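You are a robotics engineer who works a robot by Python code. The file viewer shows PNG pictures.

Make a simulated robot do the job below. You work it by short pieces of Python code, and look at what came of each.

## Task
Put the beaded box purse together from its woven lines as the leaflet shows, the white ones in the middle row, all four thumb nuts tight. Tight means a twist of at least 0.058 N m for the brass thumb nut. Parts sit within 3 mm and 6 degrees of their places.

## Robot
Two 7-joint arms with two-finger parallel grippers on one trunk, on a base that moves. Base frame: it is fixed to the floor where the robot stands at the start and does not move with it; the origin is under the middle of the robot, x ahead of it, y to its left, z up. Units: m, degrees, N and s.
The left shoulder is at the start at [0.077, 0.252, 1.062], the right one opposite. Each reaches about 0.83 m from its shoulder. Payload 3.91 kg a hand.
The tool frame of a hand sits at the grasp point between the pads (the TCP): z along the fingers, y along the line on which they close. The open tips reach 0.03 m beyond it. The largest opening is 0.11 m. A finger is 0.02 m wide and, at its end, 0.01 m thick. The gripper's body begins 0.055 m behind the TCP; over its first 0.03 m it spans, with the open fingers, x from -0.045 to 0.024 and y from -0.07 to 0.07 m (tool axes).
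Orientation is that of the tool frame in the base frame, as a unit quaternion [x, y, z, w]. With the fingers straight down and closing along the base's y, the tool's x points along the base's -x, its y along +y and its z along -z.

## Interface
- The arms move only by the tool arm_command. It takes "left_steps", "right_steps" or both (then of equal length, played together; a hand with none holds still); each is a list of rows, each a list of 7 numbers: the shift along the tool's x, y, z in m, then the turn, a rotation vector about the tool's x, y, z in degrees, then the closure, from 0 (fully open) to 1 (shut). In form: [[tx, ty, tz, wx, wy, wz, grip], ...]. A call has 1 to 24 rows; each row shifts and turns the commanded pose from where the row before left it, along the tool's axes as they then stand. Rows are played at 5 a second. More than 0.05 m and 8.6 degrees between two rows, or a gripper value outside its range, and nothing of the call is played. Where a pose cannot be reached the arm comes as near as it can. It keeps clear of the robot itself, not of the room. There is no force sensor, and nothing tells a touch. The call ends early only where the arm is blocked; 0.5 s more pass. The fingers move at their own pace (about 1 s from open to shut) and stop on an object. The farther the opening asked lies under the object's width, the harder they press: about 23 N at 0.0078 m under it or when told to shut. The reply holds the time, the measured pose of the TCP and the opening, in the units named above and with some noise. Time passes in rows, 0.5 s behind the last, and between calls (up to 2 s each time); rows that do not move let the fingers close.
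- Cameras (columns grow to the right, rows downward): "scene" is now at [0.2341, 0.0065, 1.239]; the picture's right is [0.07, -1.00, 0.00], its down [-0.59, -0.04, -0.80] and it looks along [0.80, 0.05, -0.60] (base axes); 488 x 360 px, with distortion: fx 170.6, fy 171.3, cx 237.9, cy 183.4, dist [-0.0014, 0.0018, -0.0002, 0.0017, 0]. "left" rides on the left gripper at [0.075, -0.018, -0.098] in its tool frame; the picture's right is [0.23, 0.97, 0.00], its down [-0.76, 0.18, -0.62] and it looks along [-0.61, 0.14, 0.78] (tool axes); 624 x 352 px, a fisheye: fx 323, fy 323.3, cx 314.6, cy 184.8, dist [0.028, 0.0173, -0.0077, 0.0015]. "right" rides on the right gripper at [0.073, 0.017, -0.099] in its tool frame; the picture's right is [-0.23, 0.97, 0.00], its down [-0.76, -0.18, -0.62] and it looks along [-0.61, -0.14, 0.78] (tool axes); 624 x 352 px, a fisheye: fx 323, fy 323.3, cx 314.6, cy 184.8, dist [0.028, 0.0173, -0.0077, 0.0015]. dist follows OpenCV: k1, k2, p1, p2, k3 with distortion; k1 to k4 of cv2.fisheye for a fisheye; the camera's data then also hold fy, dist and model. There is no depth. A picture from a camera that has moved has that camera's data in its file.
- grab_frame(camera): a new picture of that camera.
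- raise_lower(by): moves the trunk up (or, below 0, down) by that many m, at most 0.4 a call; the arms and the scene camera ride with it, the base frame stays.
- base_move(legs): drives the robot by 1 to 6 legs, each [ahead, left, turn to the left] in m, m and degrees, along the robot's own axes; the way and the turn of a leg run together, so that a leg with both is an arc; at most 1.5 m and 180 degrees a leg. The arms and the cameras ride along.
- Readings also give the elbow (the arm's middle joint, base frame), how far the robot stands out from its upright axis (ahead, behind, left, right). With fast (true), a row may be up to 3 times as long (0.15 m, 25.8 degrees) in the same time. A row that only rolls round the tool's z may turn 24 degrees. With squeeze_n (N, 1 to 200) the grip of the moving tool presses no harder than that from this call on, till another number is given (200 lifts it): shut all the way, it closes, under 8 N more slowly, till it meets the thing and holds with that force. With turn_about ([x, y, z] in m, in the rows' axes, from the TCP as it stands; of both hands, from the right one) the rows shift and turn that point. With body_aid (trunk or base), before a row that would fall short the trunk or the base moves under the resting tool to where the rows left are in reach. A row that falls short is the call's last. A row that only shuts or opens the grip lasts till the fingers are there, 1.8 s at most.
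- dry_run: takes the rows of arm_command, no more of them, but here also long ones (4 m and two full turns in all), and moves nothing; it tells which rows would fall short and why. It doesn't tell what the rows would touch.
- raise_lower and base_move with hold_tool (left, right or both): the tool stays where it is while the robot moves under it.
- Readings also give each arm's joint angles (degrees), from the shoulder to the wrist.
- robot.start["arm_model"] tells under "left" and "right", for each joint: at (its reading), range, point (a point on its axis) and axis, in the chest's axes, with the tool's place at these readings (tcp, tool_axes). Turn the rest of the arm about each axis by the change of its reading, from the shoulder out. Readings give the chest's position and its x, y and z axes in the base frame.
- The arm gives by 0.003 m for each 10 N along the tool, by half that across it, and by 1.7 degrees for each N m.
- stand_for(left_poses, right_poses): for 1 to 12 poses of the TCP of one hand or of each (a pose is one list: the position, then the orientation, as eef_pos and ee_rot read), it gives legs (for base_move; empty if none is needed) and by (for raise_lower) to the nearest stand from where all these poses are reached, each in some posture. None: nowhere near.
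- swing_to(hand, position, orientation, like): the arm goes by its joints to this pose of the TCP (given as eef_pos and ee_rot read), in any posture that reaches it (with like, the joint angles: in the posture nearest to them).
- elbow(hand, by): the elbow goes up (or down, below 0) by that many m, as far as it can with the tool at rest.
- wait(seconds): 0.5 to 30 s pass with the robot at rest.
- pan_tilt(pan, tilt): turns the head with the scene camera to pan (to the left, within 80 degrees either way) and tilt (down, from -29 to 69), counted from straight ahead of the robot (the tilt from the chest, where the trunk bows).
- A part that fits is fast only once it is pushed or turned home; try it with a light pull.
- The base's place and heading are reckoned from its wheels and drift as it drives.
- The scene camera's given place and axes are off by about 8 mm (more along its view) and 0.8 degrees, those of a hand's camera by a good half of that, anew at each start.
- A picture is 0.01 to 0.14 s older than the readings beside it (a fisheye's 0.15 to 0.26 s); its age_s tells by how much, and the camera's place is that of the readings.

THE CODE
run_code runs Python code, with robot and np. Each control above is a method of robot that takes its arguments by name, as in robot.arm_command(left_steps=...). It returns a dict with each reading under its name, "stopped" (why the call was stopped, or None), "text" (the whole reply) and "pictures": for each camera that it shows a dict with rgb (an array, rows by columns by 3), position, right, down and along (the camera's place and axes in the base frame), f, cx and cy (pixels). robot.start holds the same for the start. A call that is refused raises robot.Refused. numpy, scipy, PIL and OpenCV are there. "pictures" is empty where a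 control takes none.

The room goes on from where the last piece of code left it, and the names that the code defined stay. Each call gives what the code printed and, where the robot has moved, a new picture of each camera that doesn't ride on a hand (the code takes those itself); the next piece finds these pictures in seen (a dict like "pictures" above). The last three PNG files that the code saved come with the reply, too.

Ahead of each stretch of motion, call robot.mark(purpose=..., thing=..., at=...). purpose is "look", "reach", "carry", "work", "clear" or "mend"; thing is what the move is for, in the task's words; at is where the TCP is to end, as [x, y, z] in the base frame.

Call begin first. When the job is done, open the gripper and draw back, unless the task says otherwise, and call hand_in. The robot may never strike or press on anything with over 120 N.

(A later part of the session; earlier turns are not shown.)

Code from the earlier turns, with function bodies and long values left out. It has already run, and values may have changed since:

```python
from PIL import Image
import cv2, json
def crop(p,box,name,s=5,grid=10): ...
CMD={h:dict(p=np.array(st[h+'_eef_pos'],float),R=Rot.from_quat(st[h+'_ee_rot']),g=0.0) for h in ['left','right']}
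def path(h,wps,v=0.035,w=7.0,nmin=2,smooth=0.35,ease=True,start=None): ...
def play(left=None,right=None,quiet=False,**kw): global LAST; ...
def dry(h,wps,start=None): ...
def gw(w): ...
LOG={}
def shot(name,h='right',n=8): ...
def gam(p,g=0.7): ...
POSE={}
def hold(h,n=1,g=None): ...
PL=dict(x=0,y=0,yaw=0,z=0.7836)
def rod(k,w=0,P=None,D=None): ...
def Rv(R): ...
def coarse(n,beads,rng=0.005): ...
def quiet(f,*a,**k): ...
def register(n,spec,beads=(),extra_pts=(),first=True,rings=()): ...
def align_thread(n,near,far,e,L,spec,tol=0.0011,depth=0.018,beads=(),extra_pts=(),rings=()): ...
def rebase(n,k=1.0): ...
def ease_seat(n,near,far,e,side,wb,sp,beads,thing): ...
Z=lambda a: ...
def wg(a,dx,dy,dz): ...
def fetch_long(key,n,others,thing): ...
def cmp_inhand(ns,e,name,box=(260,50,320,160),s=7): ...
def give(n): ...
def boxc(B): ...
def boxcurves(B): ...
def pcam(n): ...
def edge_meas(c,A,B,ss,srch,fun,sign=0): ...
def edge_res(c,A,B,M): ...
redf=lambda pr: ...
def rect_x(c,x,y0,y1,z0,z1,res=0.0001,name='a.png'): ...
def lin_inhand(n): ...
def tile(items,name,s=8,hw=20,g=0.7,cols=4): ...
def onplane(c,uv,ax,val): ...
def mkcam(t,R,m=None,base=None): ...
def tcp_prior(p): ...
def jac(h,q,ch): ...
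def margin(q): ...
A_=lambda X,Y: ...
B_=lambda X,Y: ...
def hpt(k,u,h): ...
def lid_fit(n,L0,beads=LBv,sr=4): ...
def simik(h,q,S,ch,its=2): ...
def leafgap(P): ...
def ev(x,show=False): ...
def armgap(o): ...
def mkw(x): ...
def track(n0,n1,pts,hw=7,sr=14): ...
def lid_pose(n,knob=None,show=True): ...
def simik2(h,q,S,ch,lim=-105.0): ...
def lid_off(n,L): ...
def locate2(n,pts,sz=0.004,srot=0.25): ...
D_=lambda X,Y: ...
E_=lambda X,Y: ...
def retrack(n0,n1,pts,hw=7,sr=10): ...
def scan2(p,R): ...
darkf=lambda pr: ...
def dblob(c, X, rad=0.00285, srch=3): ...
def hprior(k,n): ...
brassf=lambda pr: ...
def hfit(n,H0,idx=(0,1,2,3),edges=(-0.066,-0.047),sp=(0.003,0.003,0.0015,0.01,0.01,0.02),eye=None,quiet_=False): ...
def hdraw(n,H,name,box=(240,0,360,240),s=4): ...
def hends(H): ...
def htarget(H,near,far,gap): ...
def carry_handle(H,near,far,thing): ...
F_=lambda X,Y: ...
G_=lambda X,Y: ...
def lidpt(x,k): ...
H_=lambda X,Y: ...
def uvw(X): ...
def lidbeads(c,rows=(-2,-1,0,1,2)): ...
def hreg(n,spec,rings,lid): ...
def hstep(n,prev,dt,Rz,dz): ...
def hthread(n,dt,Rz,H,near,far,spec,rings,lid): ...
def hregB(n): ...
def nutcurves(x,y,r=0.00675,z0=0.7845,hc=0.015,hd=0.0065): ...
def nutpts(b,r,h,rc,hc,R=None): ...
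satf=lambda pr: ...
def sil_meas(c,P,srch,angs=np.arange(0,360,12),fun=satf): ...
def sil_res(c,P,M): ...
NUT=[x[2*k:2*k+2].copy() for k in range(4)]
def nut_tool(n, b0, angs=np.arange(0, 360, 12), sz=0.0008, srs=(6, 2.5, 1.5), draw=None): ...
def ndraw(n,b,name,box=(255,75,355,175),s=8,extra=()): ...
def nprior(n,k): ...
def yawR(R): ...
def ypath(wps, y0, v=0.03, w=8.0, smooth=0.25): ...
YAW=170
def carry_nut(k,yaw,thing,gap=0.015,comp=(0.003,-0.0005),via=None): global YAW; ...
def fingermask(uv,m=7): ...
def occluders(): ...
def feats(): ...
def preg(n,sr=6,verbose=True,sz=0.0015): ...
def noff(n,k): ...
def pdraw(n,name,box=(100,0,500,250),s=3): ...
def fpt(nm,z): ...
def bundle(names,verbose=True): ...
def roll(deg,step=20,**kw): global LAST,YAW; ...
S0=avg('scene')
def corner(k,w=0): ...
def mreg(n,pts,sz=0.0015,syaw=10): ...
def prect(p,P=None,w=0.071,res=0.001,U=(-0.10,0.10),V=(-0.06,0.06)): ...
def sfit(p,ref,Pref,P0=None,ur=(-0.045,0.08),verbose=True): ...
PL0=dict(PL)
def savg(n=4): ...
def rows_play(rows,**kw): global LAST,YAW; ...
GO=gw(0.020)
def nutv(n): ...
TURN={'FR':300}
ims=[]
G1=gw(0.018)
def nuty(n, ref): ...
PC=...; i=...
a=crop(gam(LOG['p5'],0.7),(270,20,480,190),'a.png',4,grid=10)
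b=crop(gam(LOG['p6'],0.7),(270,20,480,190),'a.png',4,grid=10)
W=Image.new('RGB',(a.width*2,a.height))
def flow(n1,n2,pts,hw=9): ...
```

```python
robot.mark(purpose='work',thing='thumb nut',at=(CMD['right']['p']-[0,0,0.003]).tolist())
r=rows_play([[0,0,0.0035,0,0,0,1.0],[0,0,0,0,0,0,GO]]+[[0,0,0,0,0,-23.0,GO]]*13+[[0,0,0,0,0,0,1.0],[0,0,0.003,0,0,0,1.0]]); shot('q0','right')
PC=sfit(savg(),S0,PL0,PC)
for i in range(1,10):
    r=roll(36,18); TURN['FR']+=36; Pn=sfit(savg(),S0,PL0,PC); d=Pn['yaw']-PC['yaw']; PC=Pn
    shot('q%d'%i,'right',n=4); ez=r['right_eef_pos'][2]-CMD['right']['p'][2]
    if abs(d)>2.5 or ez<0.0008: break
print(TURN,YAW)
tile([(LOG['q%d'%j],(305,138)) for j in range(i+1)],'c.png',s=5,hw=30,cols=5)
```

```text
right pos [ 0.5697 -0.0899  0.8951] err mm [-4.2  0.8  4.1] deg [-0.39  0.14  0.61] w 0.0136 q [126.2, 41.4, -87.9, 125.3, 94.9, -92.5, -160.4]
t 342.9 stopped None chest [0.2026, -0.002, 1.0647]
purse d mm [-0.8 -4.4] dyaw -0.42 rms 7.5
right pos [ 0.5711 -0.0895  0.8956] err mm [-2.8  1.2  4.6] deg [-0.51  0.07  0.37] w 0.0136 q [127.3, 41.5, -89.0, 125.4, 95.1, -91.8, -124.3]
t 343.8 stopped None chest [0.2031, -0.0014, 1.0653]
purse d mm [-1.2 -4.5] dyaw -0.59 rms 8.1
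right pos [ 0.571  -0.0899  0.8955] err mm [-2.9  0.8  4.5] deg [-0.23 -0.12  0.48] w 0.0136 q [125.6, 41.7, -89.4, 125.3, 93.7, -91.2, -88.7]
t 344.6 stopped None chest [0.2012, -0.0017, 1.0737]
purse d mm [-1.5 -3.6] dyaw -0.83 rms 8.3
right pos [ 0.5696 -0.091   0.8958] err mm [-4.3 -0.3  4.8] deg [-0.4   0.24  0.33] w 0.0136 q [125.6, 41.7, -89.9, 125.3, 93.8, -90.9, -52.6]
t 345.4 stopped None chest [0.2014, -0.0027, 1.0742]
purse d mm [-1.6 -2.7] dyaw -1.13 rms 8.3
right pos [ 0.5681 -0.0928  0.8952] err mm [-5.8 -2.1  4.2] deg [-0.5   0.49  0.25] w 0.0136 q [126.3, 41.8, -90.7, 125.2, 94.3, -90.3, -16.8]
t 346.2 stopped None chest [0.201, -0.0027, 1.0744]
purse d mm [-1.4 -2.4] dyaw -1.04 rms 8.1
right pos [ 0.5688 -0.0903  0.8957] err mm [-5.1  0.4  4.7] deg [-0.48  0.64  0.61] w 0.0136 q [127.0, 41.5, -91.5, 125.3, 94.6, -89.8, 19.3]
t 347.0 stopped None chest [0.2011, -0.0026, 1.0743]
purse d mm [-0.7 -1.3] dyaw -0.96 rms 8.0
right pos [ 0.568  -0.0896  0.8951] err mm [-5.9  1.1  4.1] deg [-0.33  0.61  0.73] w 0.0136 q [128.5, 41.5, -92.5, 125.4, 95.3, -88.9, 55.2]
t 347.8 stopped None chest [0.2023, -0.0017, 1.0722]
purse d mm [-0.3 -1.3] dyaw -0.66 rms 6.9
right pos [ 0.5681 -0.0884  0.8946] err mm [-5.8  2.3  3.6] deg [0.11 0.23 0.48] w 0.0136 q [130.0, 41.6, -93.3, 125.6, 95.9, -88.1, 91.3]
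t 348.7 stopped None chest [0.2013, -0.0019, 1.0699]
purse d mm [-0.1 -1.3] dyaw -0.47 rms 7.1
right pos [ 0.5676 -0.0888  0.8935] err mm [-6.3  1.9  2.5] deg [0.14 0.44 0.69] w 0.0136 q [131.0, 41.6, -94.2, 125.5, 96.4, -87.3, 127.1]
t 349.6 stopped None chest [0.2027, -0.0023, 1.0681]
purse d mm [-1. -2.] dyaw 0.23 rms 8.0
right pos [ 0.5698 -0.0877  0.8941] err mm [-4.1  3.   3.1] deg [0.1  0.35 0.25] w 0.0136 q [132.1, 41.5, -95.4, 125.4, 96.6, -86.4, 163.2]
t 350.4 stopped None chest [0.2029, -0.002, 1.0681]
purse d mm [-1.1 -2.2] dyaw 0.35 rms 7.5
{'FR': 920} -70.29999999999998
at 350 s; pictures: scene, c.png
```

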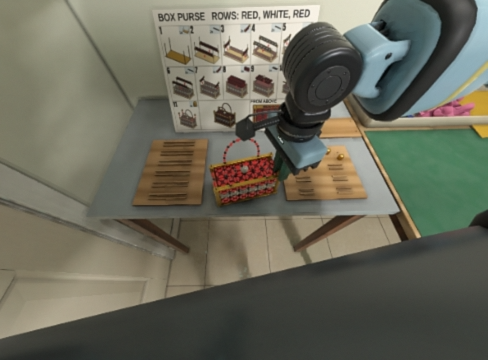

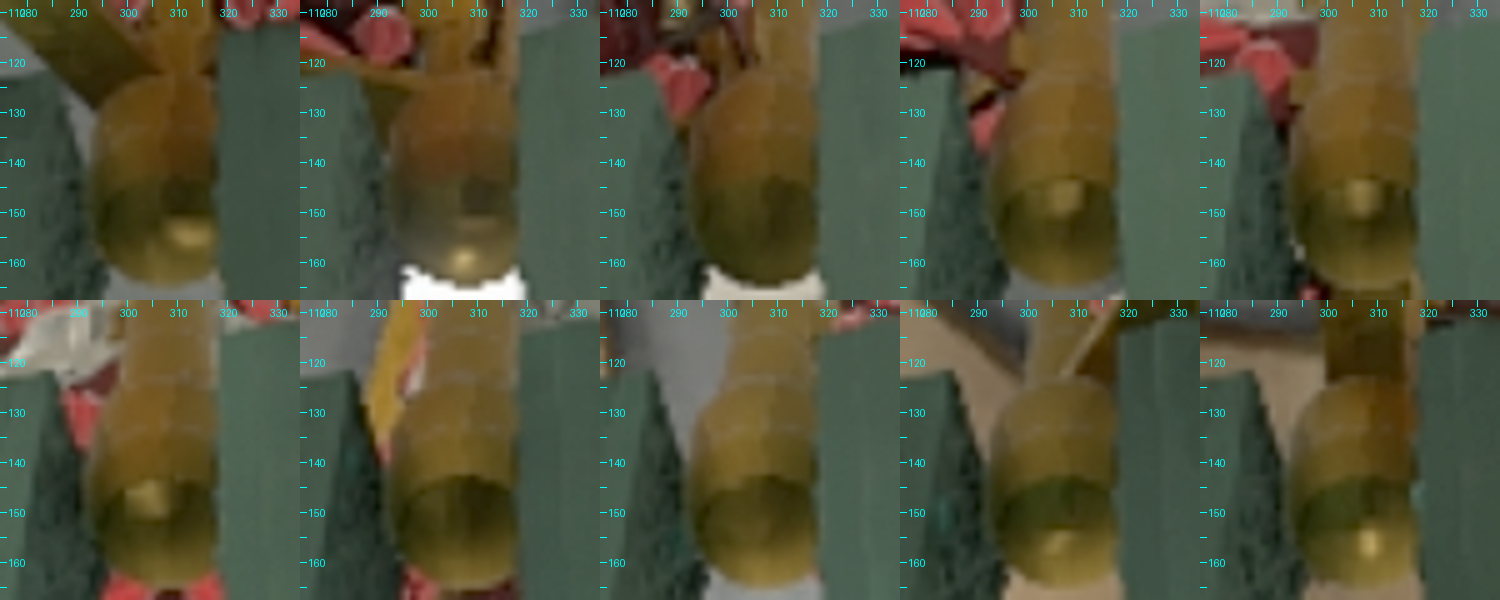

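```python
print(CMD['right']['p'],YAW,TURN)
PL.update(PC); shot('q9b','right'); preg('q9b',sr=8); noff('q9b','FR'); pdraw('q9b','a.png',box=(260,20,480,190),s=6)
t,R=POSE['q9b']; print('rod in tool',np.round(R.inv().apply(rod('FR',0.075)-t)*1e3,2))
for n in ['n7','n8','n13','o0','p5','q0']:
    p=LOG[n]; print(n,p['tcp'],p['cmd']['p'])
```

```text
[ 0.5739 -0.0907  0.891 ] -70.29999999999998 {'FR': 920}
q9b 9 pts rms 1.03 shift [-0.3  2.8  1.3] yaw 2.22 sd [0.33 0.23 0.72] 0.31
  rod tip - nut bottom mm [ 1.15 -3.66  7.  ] nut bottom w 76.5
rod in tool [-2.93 -0.5  35.99]
n7 [ 0.5693 -0.0889  0.8945] [ 0.5739 -0.0907  0.8913]
n8 [ 0.5678 -0.0879  0.895 ] [ 0.5739 -0.0907  0.8913]
n13 [ 0.5698 -0.0907  0.8948] [ 0.5739 -0.0907  0.8913]
o0 [ 0.5687 -0.0898  0.8938] [ 0.5739 -0.0907  0.891 ]
p5 [ 0.5701 -0.0895  0.8936] [ 0.5739 -0.0907  0.891 ]
q0 [ 0.5697 -0.0899  0.8951] [ 0.5739 -0.0907  0.891 ]
at 350 s; pictures: a.png
```

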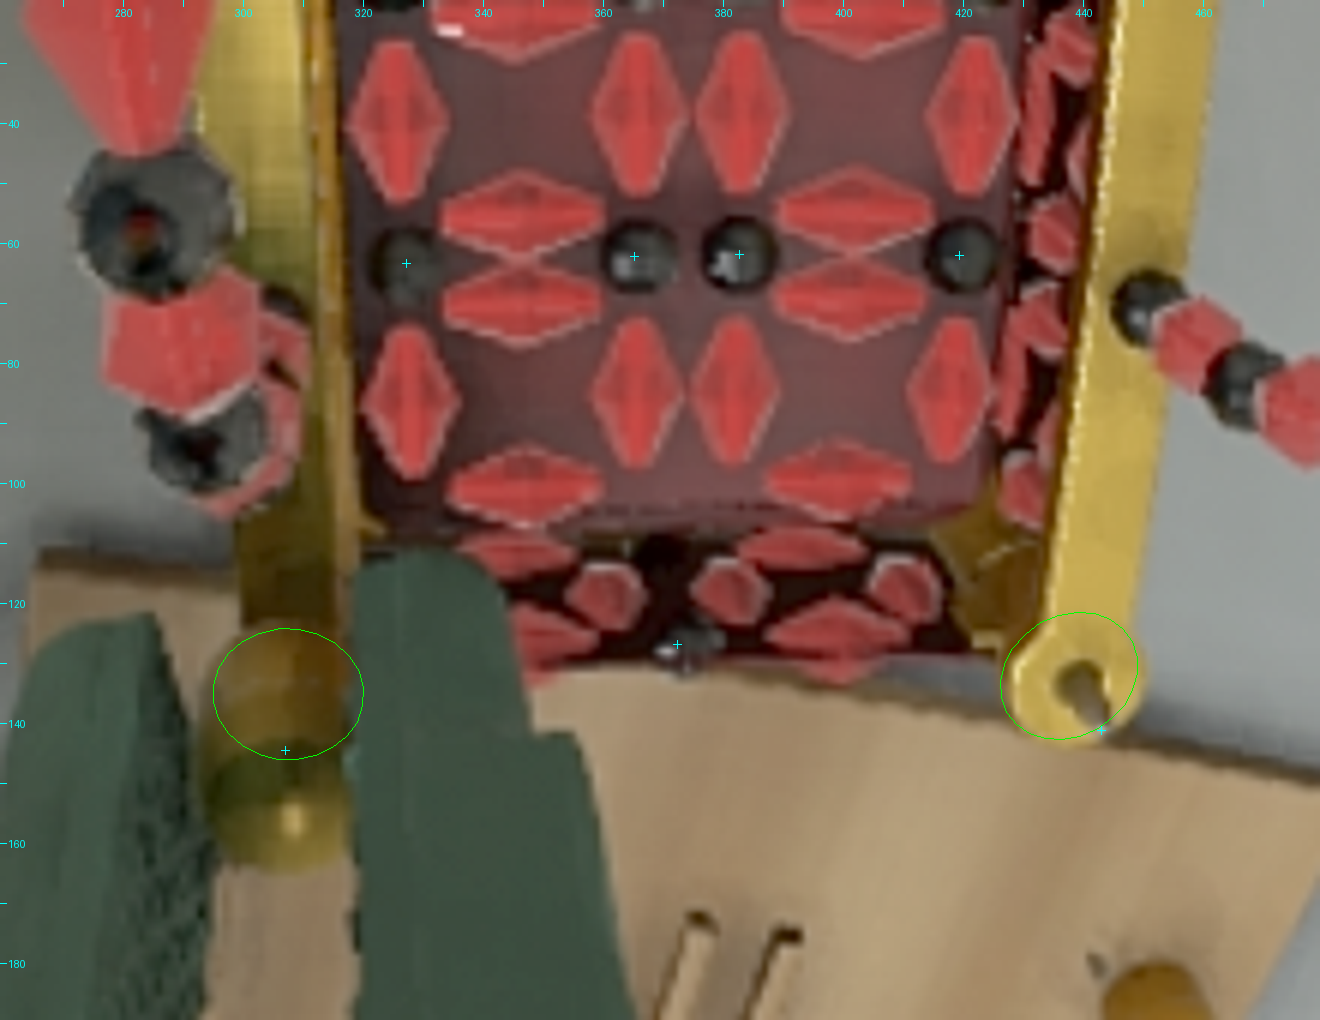

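```python
robot.mark(purpose='work',thing='thumb nut',at=(CMD['right']['p']+[0,0,0.003]).tolist())
r=rows_play([[0,0,-0.003,0,0,0,1.0],[0,0,0,0,0,0,GO]]+[[0,0,0,0,0,-23.1,GO]]*14); shot('r0','right'); print(YAW)
PC=sfit(savg(),S0,PL0,PC); PL.update(PC); preg('r0',sr=6); t,R=POSE['r0']; print('rod in tool',np.round(R.inv().apply(rod('FR',0.075)-t)*1e3,2)); pdraw('r0','a.png',box=(230,0,450,180),s=6)
```

```text
right pos [ 0.5694 -0.0893  0.8955] err mm [-4.5  1.4  1.5] deg [-0.39  0.14  0.39] w 0.0195 q [123.3, 41.3, -86.9, 125.3, 93.0, -93.1, -159.6]
t 354.9 stopped None chest [0.2013, -0.0026, 1.0733]
253.1
purse d mm [-1.3 -2.6] dyaw 0.49 rms 8.4
r0 5 pts rms 0.92 shift [ 0.9  1.4 -1.8] yaw 1.73 sd [0.38 0.29 0.92] 0.49
rod in tool [-0.67 -0.53 34.34]
at 355 s; pictures: scene, a.png
```

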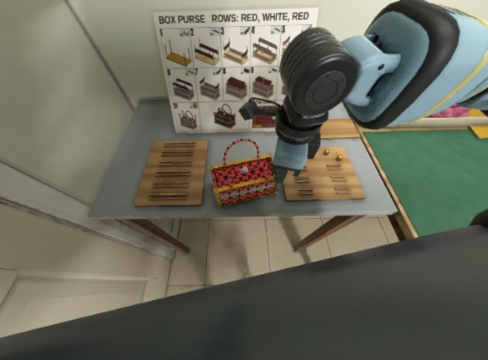

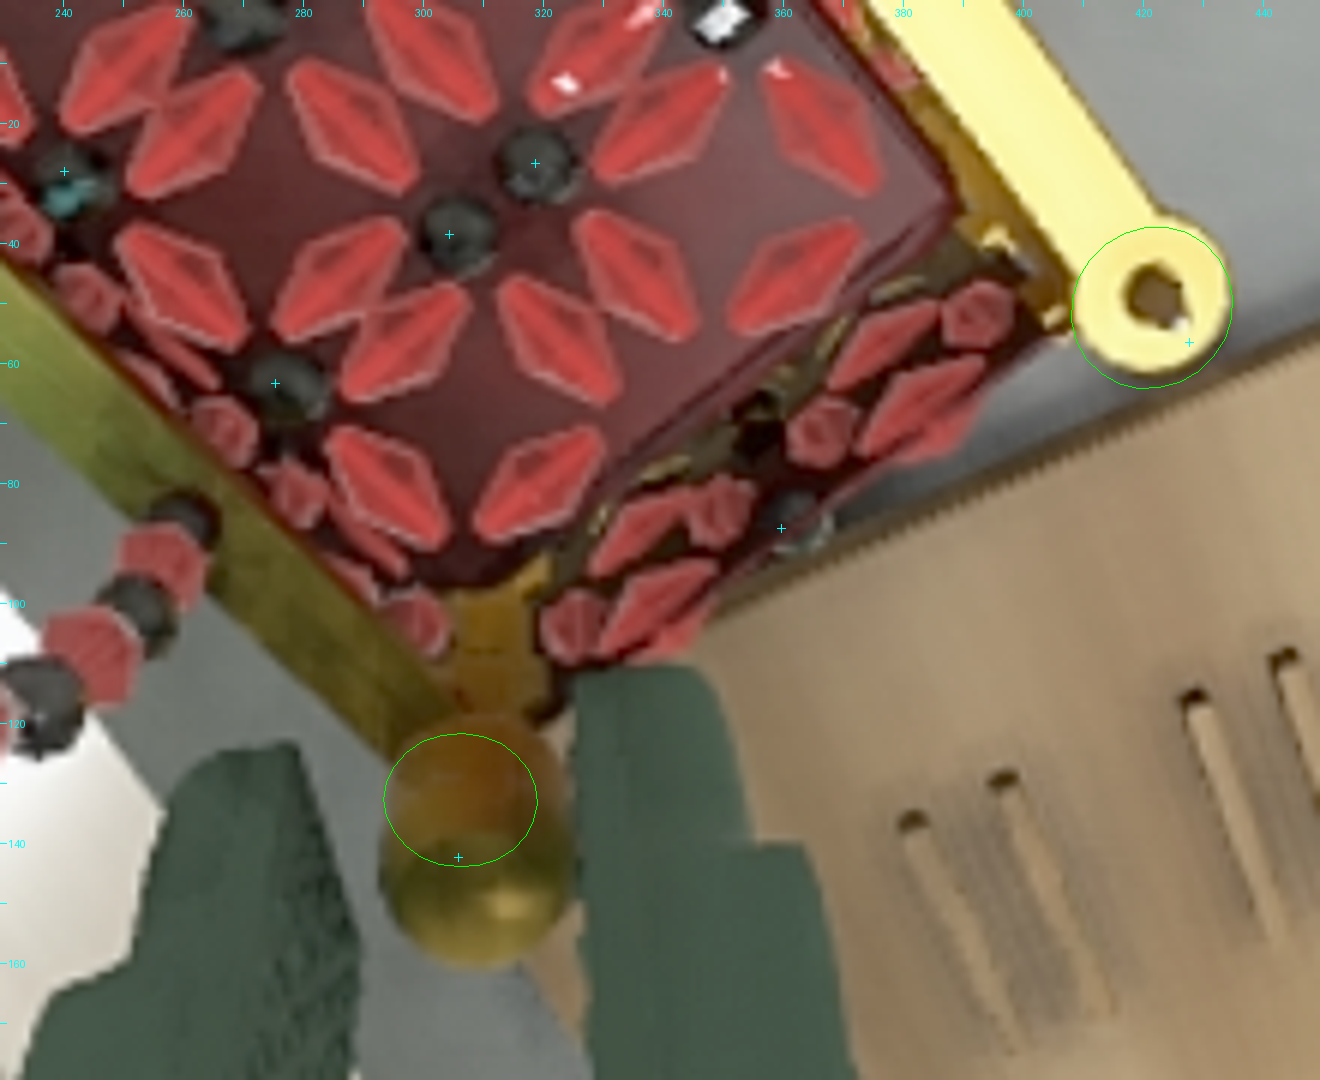

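```python
robot.mark(purpose='work',thing='thumb nut',at=(CMD['right']['p']-[0,0,0.003]).tolist())
r=rows_play([[-0.0007,0.0015,0,0,0,0,GO],[0,0,0,0,0,0,1.0],[0,0,0.003,0,0,0,1.0]]); shot('s0','right')
PC=sfit(savg(),S0,PL0,PC)
for i in range(1,10):
    r=roll(36,18); TURN['FR']+=36; Pn=sfit(savg(),S0,PL0,PC); d=Pn['yaw']-PC['yaw']; PC=Pn
    shot('s%d'%i,'right',n=4); ez=r['right_eef_pos'][2]-CMD['right']['p'][2]
    if abs(d)>2.5 or ez<0.0008: break
print(TURN,YAW)
tile([(LOG['s%d'%j],(305,138)) for j in range(i+1)],'c.png',s=5,hw=30,cols=5)
```

```text
right pos [ 0.5696 -0.0897  0.8944] err mm [-5.5  2.1  3.4] deg [-0.39  0.14  0.39] w 0.0135 q [123.2, 41.6, -86.8, 125.3, 92.9, -93.0, -159.9]
t 355.9 stopped None chest [0.2009, -0.0023, 1.0734]
purse d mm [-1.5 -2.6] dyaw 0.56 rms 8.3
right pos [ 0.5698 -0.0898  0.8943] err mm [-5.3  2.   3.3] deg [-0.22  0.29  0.6 ] w 0.0135 q [124.2, 41.7, -87.3, 125.1, 93.7, -92.6, -124.3]
t 356.8 stopped None chest [0.2, -0.0027, 1.0711]
purse d mm [-1.4 -2.7] dyaw 0.54 rms 8.5
right pos [ 0.5698 -0.0901  0.8942] err mm [-5.3  1.7  3.2] deg [0.11 0.23 0.73] w 0.0135 q [124.4, 42.0, -87.8, 125.3, 93.5, -91.9, -88.7]
t 357.6 stopped None chest [0.2007, -0.0015, 1.0716]
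purse d mm [-1.4 -2.7] dyaw 0.58 rms 8.6
right pos [ 0.57   -0.0901  0.8941] err mm [-5.1  1.7  3.1] deg [-0.12  0.4   0.82] w 0.0135 q [124.8, 41.7, -88.3, 125.0, 93.9, -91.9, -52.7]
t 358.3 stopped None chest [0.2009, -0.0018, 1.0711]
purse d mm [-1.4 -2.7] dyaw 0.56 rms 10.1
right pos [ 0.5695 -0.091   0.8944] err mm [-5.6  0.8  3.4] deg [0.27 0.37 0.69] w 0.0135 q [124.6, 42.1, -88.8, 125.1, 93.6, -91.1, -16.9]
t 359.2 stopped None chest [0.2001, -0.0018, 1.0744]
purse d mm [-1.6 -2.7] dyaw 0.45 rms 8.9
right pos [ 0.5692 -0.091   0.8941] err mm [-5.9  0.8  3.1] deg [-0.11  0.34  0.8 ] w 0.0134 q [124.2, 41.9, -89.2, 125.1, 93.0, -91.0, 19.2]
t 360.0 stopped None chest [0.2012, -0.0019, 1.0777]
purse d mm [-1.7 -2.8] dyaw 0.54 rms 9.2
right pos [ 0.5692 -0.0907  0.8939] err mm [-5.9  1.1  2.9] deg [-0.29  0.51  0.82] w 0.0134 q [123.9, 41.7, -89.6, 124.9, 92.8, -90.8, 55.2]
t 360.9 stopped None chest [0.2001, -0.0013, 1.0806]
purse d mm [-1.6 -2.7] dyaw 0.45 rms 9.7
right pos [ 0.5705 -0.09    0.8942] err mm [-4.6  1.8  3.2] deg [-0.23  0.34  0.85] w 0.0135 q [124.8, 41.7, -90.1, 125.1, 93.1, -90.4, 91.3]
t 361.7 stopped None chest [0.2006, -0.002, 1.0788]
purse d mm [-1.6 -2.8] dyaw 0.48 rms 9.7
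right pos [ 0.57   -0.092   0.8943] err mm [-5.1 -0.2  3.3] deg [-0.15  0.29  0.93] w 0.0143 q [126.0, 41.8, -90.9, 125.0, 93.6, -89.9, 127.0]
t 362.5 stopped None chest [0.2009, -0.0013, 1.0752]
purse d mm [-1.5 -2.6] dyaw 0.54 rms 10.5
right pos [ 0.5692 -0.0921  0.8937] err mm [-5.9 -0.3  2.7] deg [-0.21  0.29  0.85] w 0.0141 q [125.8, 41.8, -91.5, 125.0, 93.4, -89.5, 163.1]
t 363.4 stopped None chest [0.2003, -0.0027, 1.078]
purse d mm [-1.6 -2.7] dyaw 0.49 rms 10.1
{'FR': 1244} -70.9
at 363 s; pictures: scene, c.png
```

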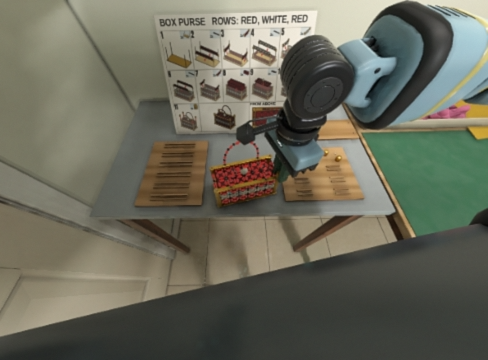

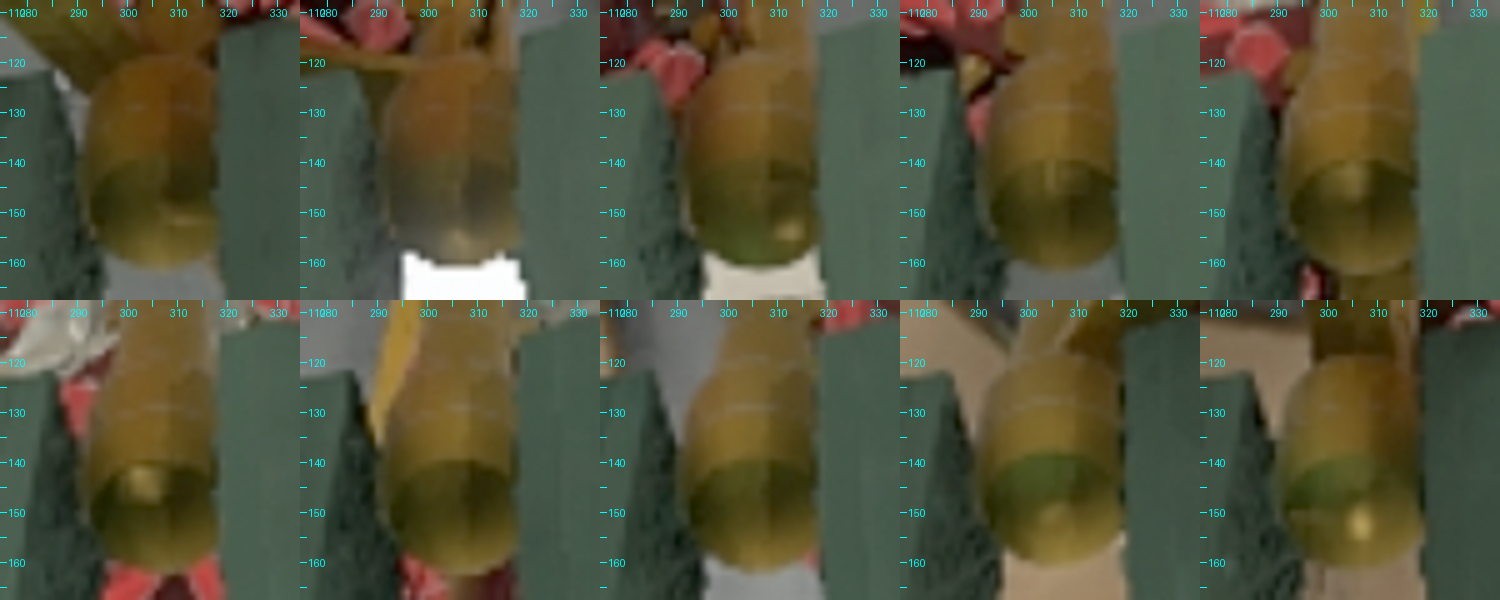

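```python
print([round(float(LOG['s%d'%j]['w'])*1e3,2) for j in range(10)])
r=roll(7,7); TURN['FR']+=7; print(r['right_width'],[l for l in r['text'].split('\n') if 'joints allow' in l]); PC=sfit(savg(),S0,PL0,PC); shot('s10','right')
tile([(LOG[n],(305,138)) for n in ['s7','s8','s9','s10']],'c.png',s=7,hw=30,cols=4)
```

```text
[13.5, 13.5, 13.5, 13.5, 13.5, 13.4, 13.4, 13.5, 14.3, 14.1]
right pos [ 0.5691 -0.0921  0.8935] err mm [-6.  -0.3  2.5] deg [-0.2   0.31  0.4 ] w 0.0139 q [125.7, 41.8, -91.3, 125.1, 93.3, -89.6, 170.3]
t 363.9 stopped None chest [0.2004, -0.0026, 1.0779]
0.0139 ["right joints allow a turn about the tool's z of: [0.0, -340.0]"]
purse d mm [-1.8 -2.7] dyaw 0.44 rms 10.1
at 364 s; pictures: scene, c.png
```

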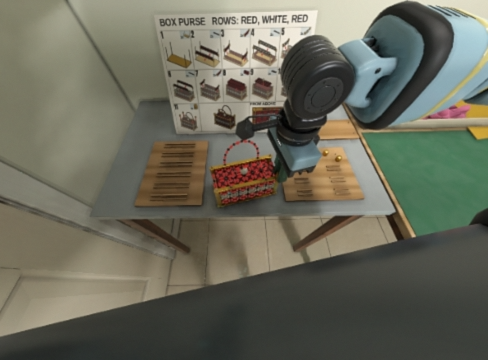

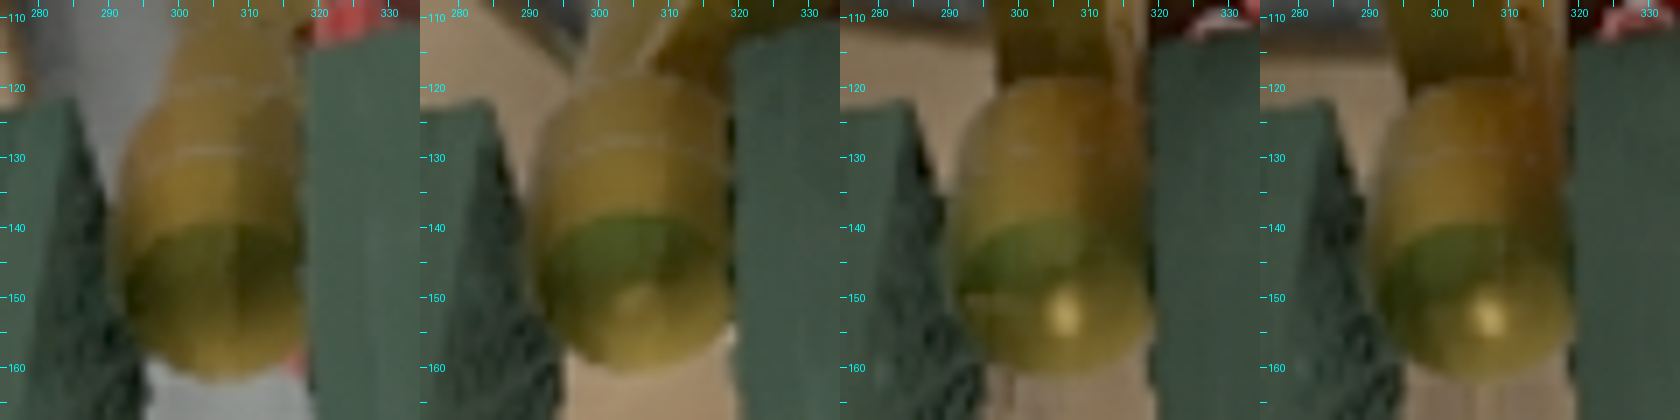

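```python
robot.mark(purpose='work',thing='thumb nut',at=CMD['right']['p'].tolist())
r=rows_play([[0,0,-0.003,0,0,0,1.0],[0,0,0,0,0,0,GO]]+[[0,0,0,0,0,-23.0,GO]]*6+[[0,0,0,0,0,0,1.0],[0,0,0.0025,0,0,0,1.0]]); shot('t0','right')
PC=sfit(savg(),S0,PL0,PC); Y0=PC['yaw']
for i in range(1,9):
    r=roll(15,15); TURN['FR']+=15; PC=sfit(savg(),S0,PL0,PC)
    shot('t%d'%i,'right',n=4)
    if abs(PC['yaw']-Y0)>2.5: break
print(TURN,YAW,[round(float(LOG['t%d'%j]['w'])*1e3,2) for j in range(i+1)],[round(nuty('t%d'%j,0),2) for j in range(i+1)])
tile([(LOG['t%d'%j],(305,138)) for j in range(i+1)],'c.png',s=5,hw=30,cols=5)
```

```text
right pos [ 0.5714 -0.0912  0.8961] err mm [-3.7  0.6  4.6] deg [-0.02  0.26  0.57] w 0.0138 q [124.0, 41.8, -88.8, 125.1, 92.9, -91.3, 32.5]
t 366.9 stopped None chest [0.2005, -0.0026, 1.0776]
purse d mm [-1.4 -3. ] dyaw 0.93 rms 9.4
right pos [ 0.5715 -0.0909  0.8956] err mm [-3.6  0.9  4.1] deg [0.   0.   0.55] w 0.0138 q [123.7, 41.8, -88.5, 125.2, 92.6, -91.4, 47.6]
t 367.6 stopped None chest [0.2005, -0.0026, 1.0775]
purse d mm [-1.3 -3. ] dyaw 0.93 rms 9.6
right pos [ 0.5719 -0.0904  0.8937] err mm [-3.2  1.4  2.2] deg [-0.03  0.11  0.64] w 0.0137 q [124.4, 41.8, -89.3, 125.0, 92.9, -90.8, 62.2]
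t 368.1 stopped None chest [0.2012, -0.0034, 1.0769]
purse d mm [-1.3 -3. ] dyaw 0.89 rms 9.5
right pos [ 0.5716 -0.0906  0.8932] err mm [-3.5  1.2  1.7] deg [-0.06  0.45  0.53] w 0.0142 q [124.1, 41.8, -89.1, 125.0, 92.9, -91.1, 77.4]
t 368.9 stopped None chest [0.2013, -0.0034, 1.0769]
purse d mm [-1.3 -2.9] dyaw 0.85 rms 9.6
right pos [ 0.5706 -0.0911  0.8934] err mm [-4.5  0.7  1.9] deg [-0.    0.23  0.7 ] w 0.0143 q [125.3, 41.9, -90.2, 125.1, 93.2, -90.3, 92.2]
t 369.4 stopped None chest [0.2019, -0.0014, 1.0753]
purse d mm [-1.4 -2.9] dyaw 0.84 rms 9.9
right pos [ 0.5706 -0.0905  0.8942] err mm [-4.5  1.3  2.7] deg [0.03 0.23 0.31] w 0.0136 q [125.0, 41.9, -90.0, 125.3, 93.1, -90.4, 107.8]
t 370.2 stopped None chest [0.2019, -0.0014, 1.0753]
purse d mm [-1.4 -2.9] dyaw 0.84 rms 10.8
right pos [ 0.5705 -0.0904  0.8939] err mm [-4.6  1.4  2.4] deg [0.03 0.11 0.58] w 0.0141 q [124.8, 41.9, -89.7, 125.3, 93.0, -90.5, 122.6]
t 370.7 stopped None chest [0.202, -0.0014, 1.0753]
purse d mm [-1.4 -2.8] dyaw 0.88 rms 10.5
right pos [ 0.571  -0.0902  0.8918] err mm [-4.1  1.6  0.3] deg [0.09 0.21 0.49] w 0.0142 q [126.1, 41.9, -90.9, 125.4, 93.5, -89.7, 137.7]
t 371.3 stopped None chest [0.201, -0.002, 1.0747]
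purse d mm [-1.3 -2.9] dyaw 0.69 rms 12.5
right pos [ 0.5712 -0.0904  0.8918] err mm [-3.9  1.4  0.3] deg [0.06 0.1  0.31] w 0.0134 q [125.8, 42.0, -90.6, 125.4, 93.4, -89.8, 152.8]
t 372.0 stopped None chest [0.201, -0.0016, 1.0748]
purse d mm [-1.3 -3. ] dyaw 0.72 rms 10.0
{'FR': 1371} -59.900000000000006 [13.8, 13.8, 13.7, 14.2, 14.3, 13.6, 14.1, 14.2, 13.4] [np.float64(145.36), np.float64(138.14), np.float64(137.99), np.float64(139.48), np.float64(139.46), np.float64(141.15), np.float64(141.6), np.float64(142.45), np.float64(142.23)]
at 372 s; pictures: scene, c.png
```

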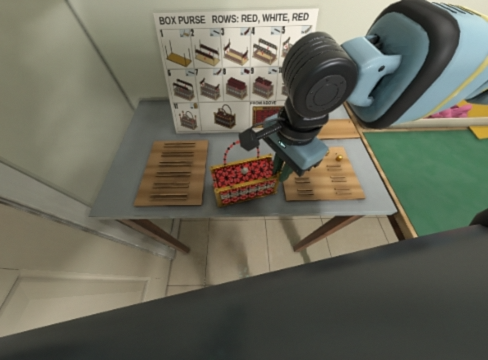

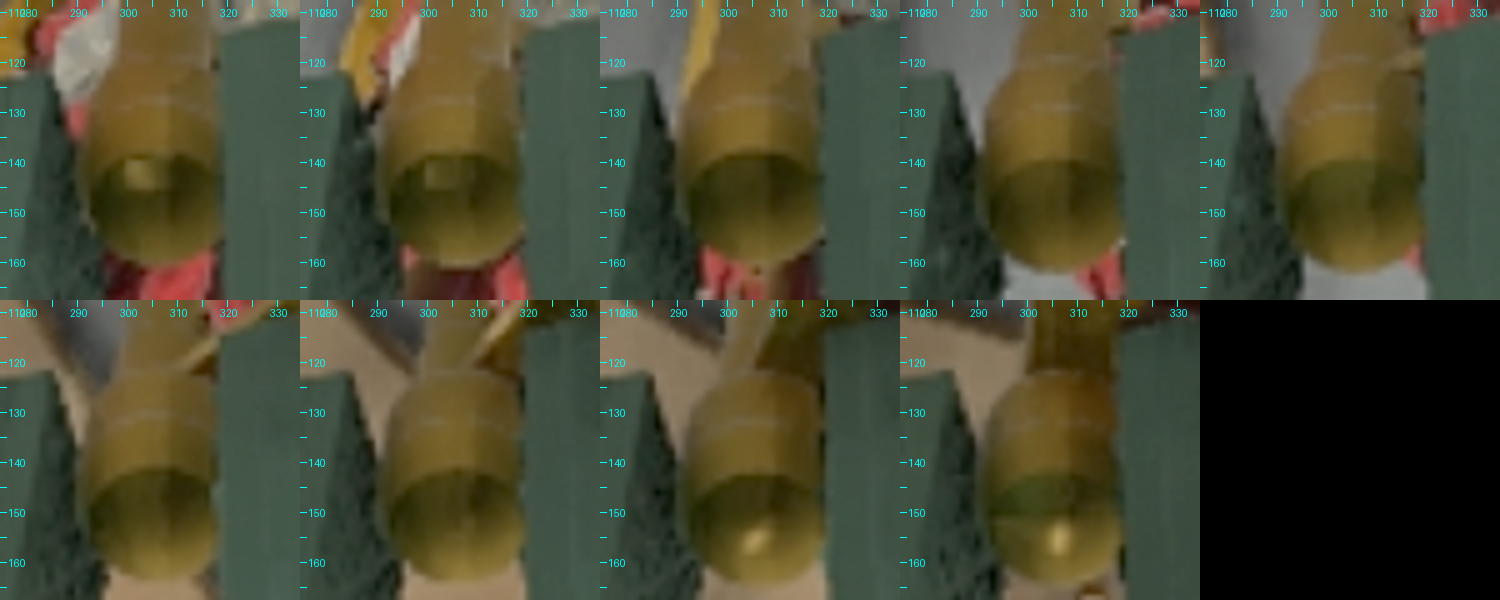

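```python
NUTON=['FR']; PL.update(PC)
def reach_nut(k,yaw,via,comp=(0.003,-0.0005),hover=0.022):
    global YAW
    t=np.r_[NUT[k]+comp,0.8205+hover]; c0=CMD['right']['p'].copy()
    W_=[(c0+[0,0,0.022],YAW,GO)]+[(v,YAW+(yaw-YAW)*f_,gw(0.024)) for v,f_ in via]+[(t,yaw,gw(0.024))]
    wps=ypath(W_,YAW); d=dry('right',wps)
    if 'every row' not in d['text']: return None
    robot.mark(purpose='clear',thing='thumb nut',at=(c0+[0,0,0.022]).tolist())
    play(right=hold('right',1,GO),quiet=True)
    robot.mark(purpose='reach',thing='thumb nut',at=(t-[0,0,hover]).tolist())
    wps=ypath(W_,YAW); r=play(right=path('right',wps,v=0.026,w=8.3,smooth=0.25)); YAW=yaw
    print([l for l in r['text'].split('\n') if 'joints allow' in l or 'right_elbow' in l]); return r
r=reach_nut(3,170,[(np.array([0.60,-0.125,0.925]),0.3),(np.array([0.695,-0.157,0.885]),0.93)])
shot('u0','right'); b=nprior('u0',3); print(np.round(b*1e3,1)); ndraw('u0',b,'a.png',box=(245,55,365,165),s=8)
```

```text
every row is in reach
right pos [ 0.7029 -0.1564  0.8448] err mm [-2.6  1.5  2.3] deg [-0.32  0.26  0.6 ] w 0.0238 q [116.0, 46.2, -86.5, 101.5, 85.7, -90.2, -105.6]
t 379.7 stopped None chest [0.2027, -0.0022, 1.0736]
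['right_elbow: [0.549, -0.4207, 1.0364]', "right joints allow a turn about the tool's z of: [280.0, -60.0]"]
[ 0.2  1.3 58.9]
at 380 s; pictures: scene, a.png
```

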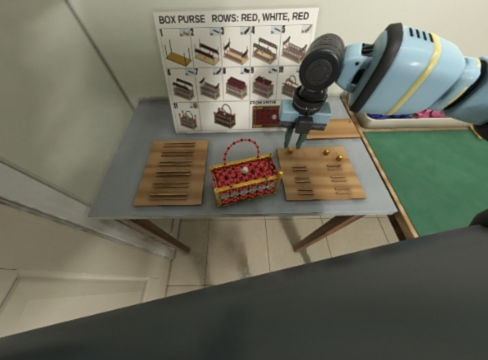

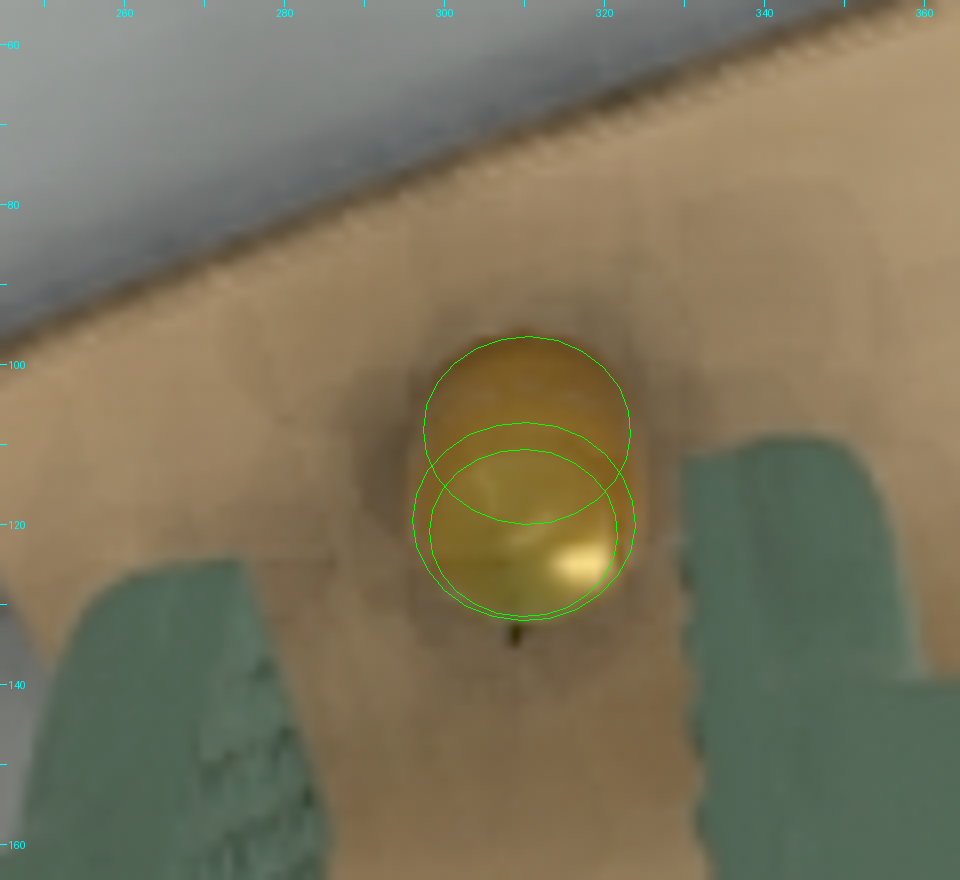

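```python
def pick_nut(dx,dy,z=0.8203):
    c=CMD['right']; t=c['p']+c['R'].apply([dx,dy,0]); m=t.copy(); m[2]=c['p'][2]-0.008; t[2]=z
    robot.mark(purpose='reach',thing='thumb nut',at=t.tolist())
    S=path('right',[(m,None,None),(t,None,gw(0.022))],v=0.011); S+=[(t,c['R'],1.0)]
    return play(right=S)
r=pick_nut(0.0003,0.0012); shot('u1','right'); print(nuty('u1',0)); tile([(LOG[n],(305,138)) for n in ['n6','u1']],'c.png',s=8,hw=32,cols=2)
```

```text
right pos [ 0.7001 -0.1582  0.819 ] err mm [-5.4  0.9 -1.3] deg [-0.32  0.26  0.48] w 0.0139 q [113.6, 46.3, -87.3, 101.4, 83.5, -88.1, -105.6]
t 381.2 stopped None chest [0.2026, -0.0023, 1.0736]
148.8070970926466
at 381 s; pictures: scene, c.png
```

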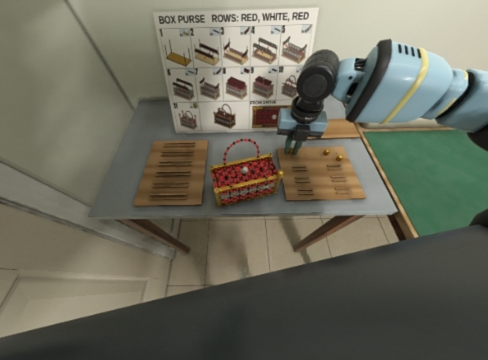

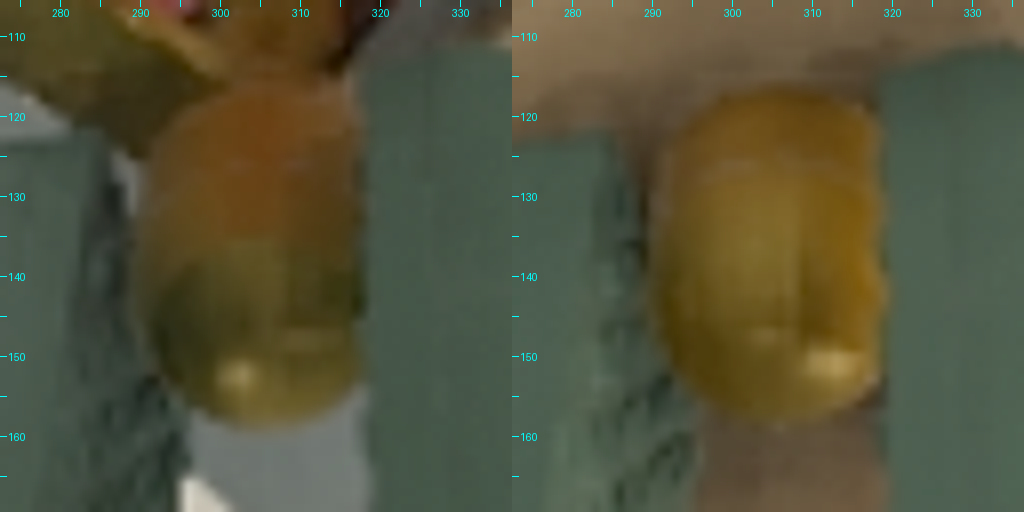

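```python
NB=np.array([0.0008,-0.0002,0.034])
c0=CMD['right']['p'].copy(); tb=rod('BR',0.0835)
r=carry_nut('BR',243,'thumb nut',gap=0.006,comp=(0.0023,-0.0029),via=[(np.r_[c0[:2],0.845],0.12),(np.r_[c0[0]-0.015,c0[1]+0.02,0.905],0.5),(np.r_[tb[0]+0.005,tb[1]-0.008,0.92],0.95)])
shot('v0','right'); preg('v0',sr=7); noff('v0','BR'); pdraw('v0','a.png',box=(130,0,400,200),s=5)
```

```text
every row is in reach
right pos [ 0.6309 -0.0768  0.9079] err mm [-5.3  2.7  0.8] deg [-0.34  0.33  0.34] w 0.0139 q [121.7, 37.6, -83.4, 111.4, 92.3, -96.3, -159.7]
t 383.8 stopped None chest [0.2027, -0.0024, 1.0739]
["right joints allow a turn about the tool's z of: [330.0, -10.0]"]
v0 9 pts rms 0.47 shift [0.1 1.6 1.5] yaw 0.31 sd [0.52 0.32 0.63] 0.25
  rod tip - nut bottom mm [ 1.13 -1.09 -7.56] nut bottom w 91.1
at 384 s; pictures: scene, a.png
```

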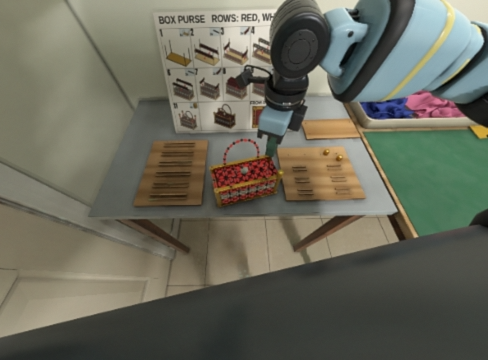

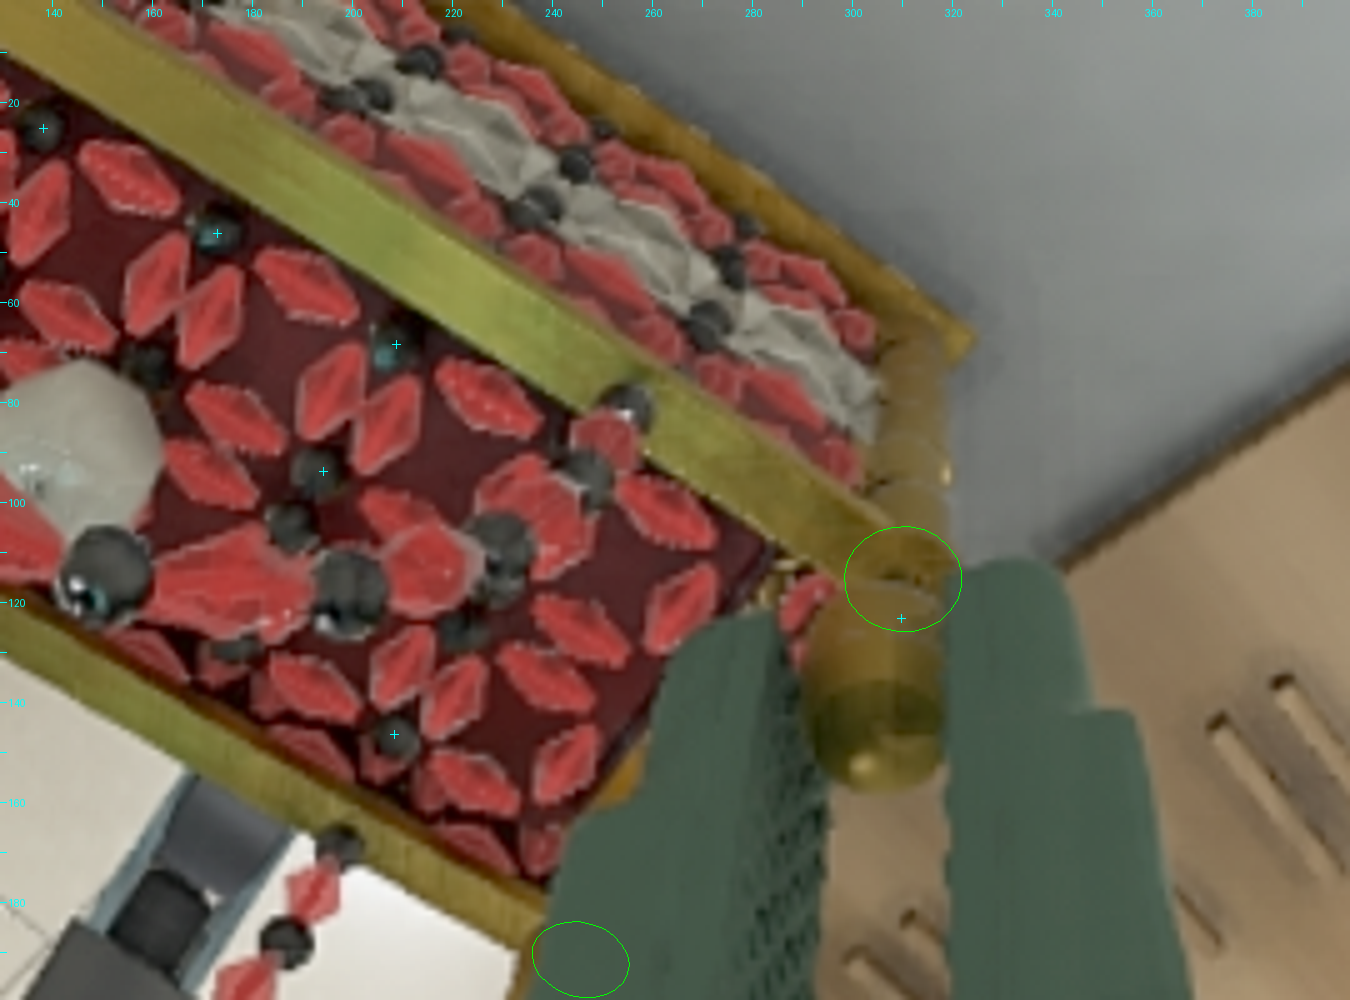

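```python
def slip_on(dx,dy,z=0.8965):
    c0=CMD['right']['p'].copy(); m=c0+[dx,dy,-0.003]; t=np.r_[m[:2],z]
    robot.mark(purpose='carry',thing='thumb nut',at=np.r_[m[:2],0.894].tolist())
    return play(right=path('right',[(m,None,None),(t,None,None)],v=0.0035,smooth=0.15))
r=slip_on(0.0013,-0.0013); shot('v1','right'); preg('v1',sr=7); noff('v1','BR'); pdraw('v1','a.png',box=(180,20,400,200),s=5)
```

```text
right pos [ 0.6332 -0.0779  0.8964] err mm [-4.3  2.9 -0.1] deg [-0.08  0.35  0.18] w 0.0139 q [120.6, 38.0, -83.8, 111.4, 91.2, -95.5, -160.1]
t 385.1 stopped None chest [0.2025, -0.0023, 1.0739]
v1 10 pts rms 0.61 shift [-1.4  1.9  1.2] yaw 0.09 sd [0.49 0.28 0.56] 0.22
  rod tip - nut bottom mm [0.43 0.25 3.28] nut bottom w 80.2
at 385 s; pictures: scene, a.png
```

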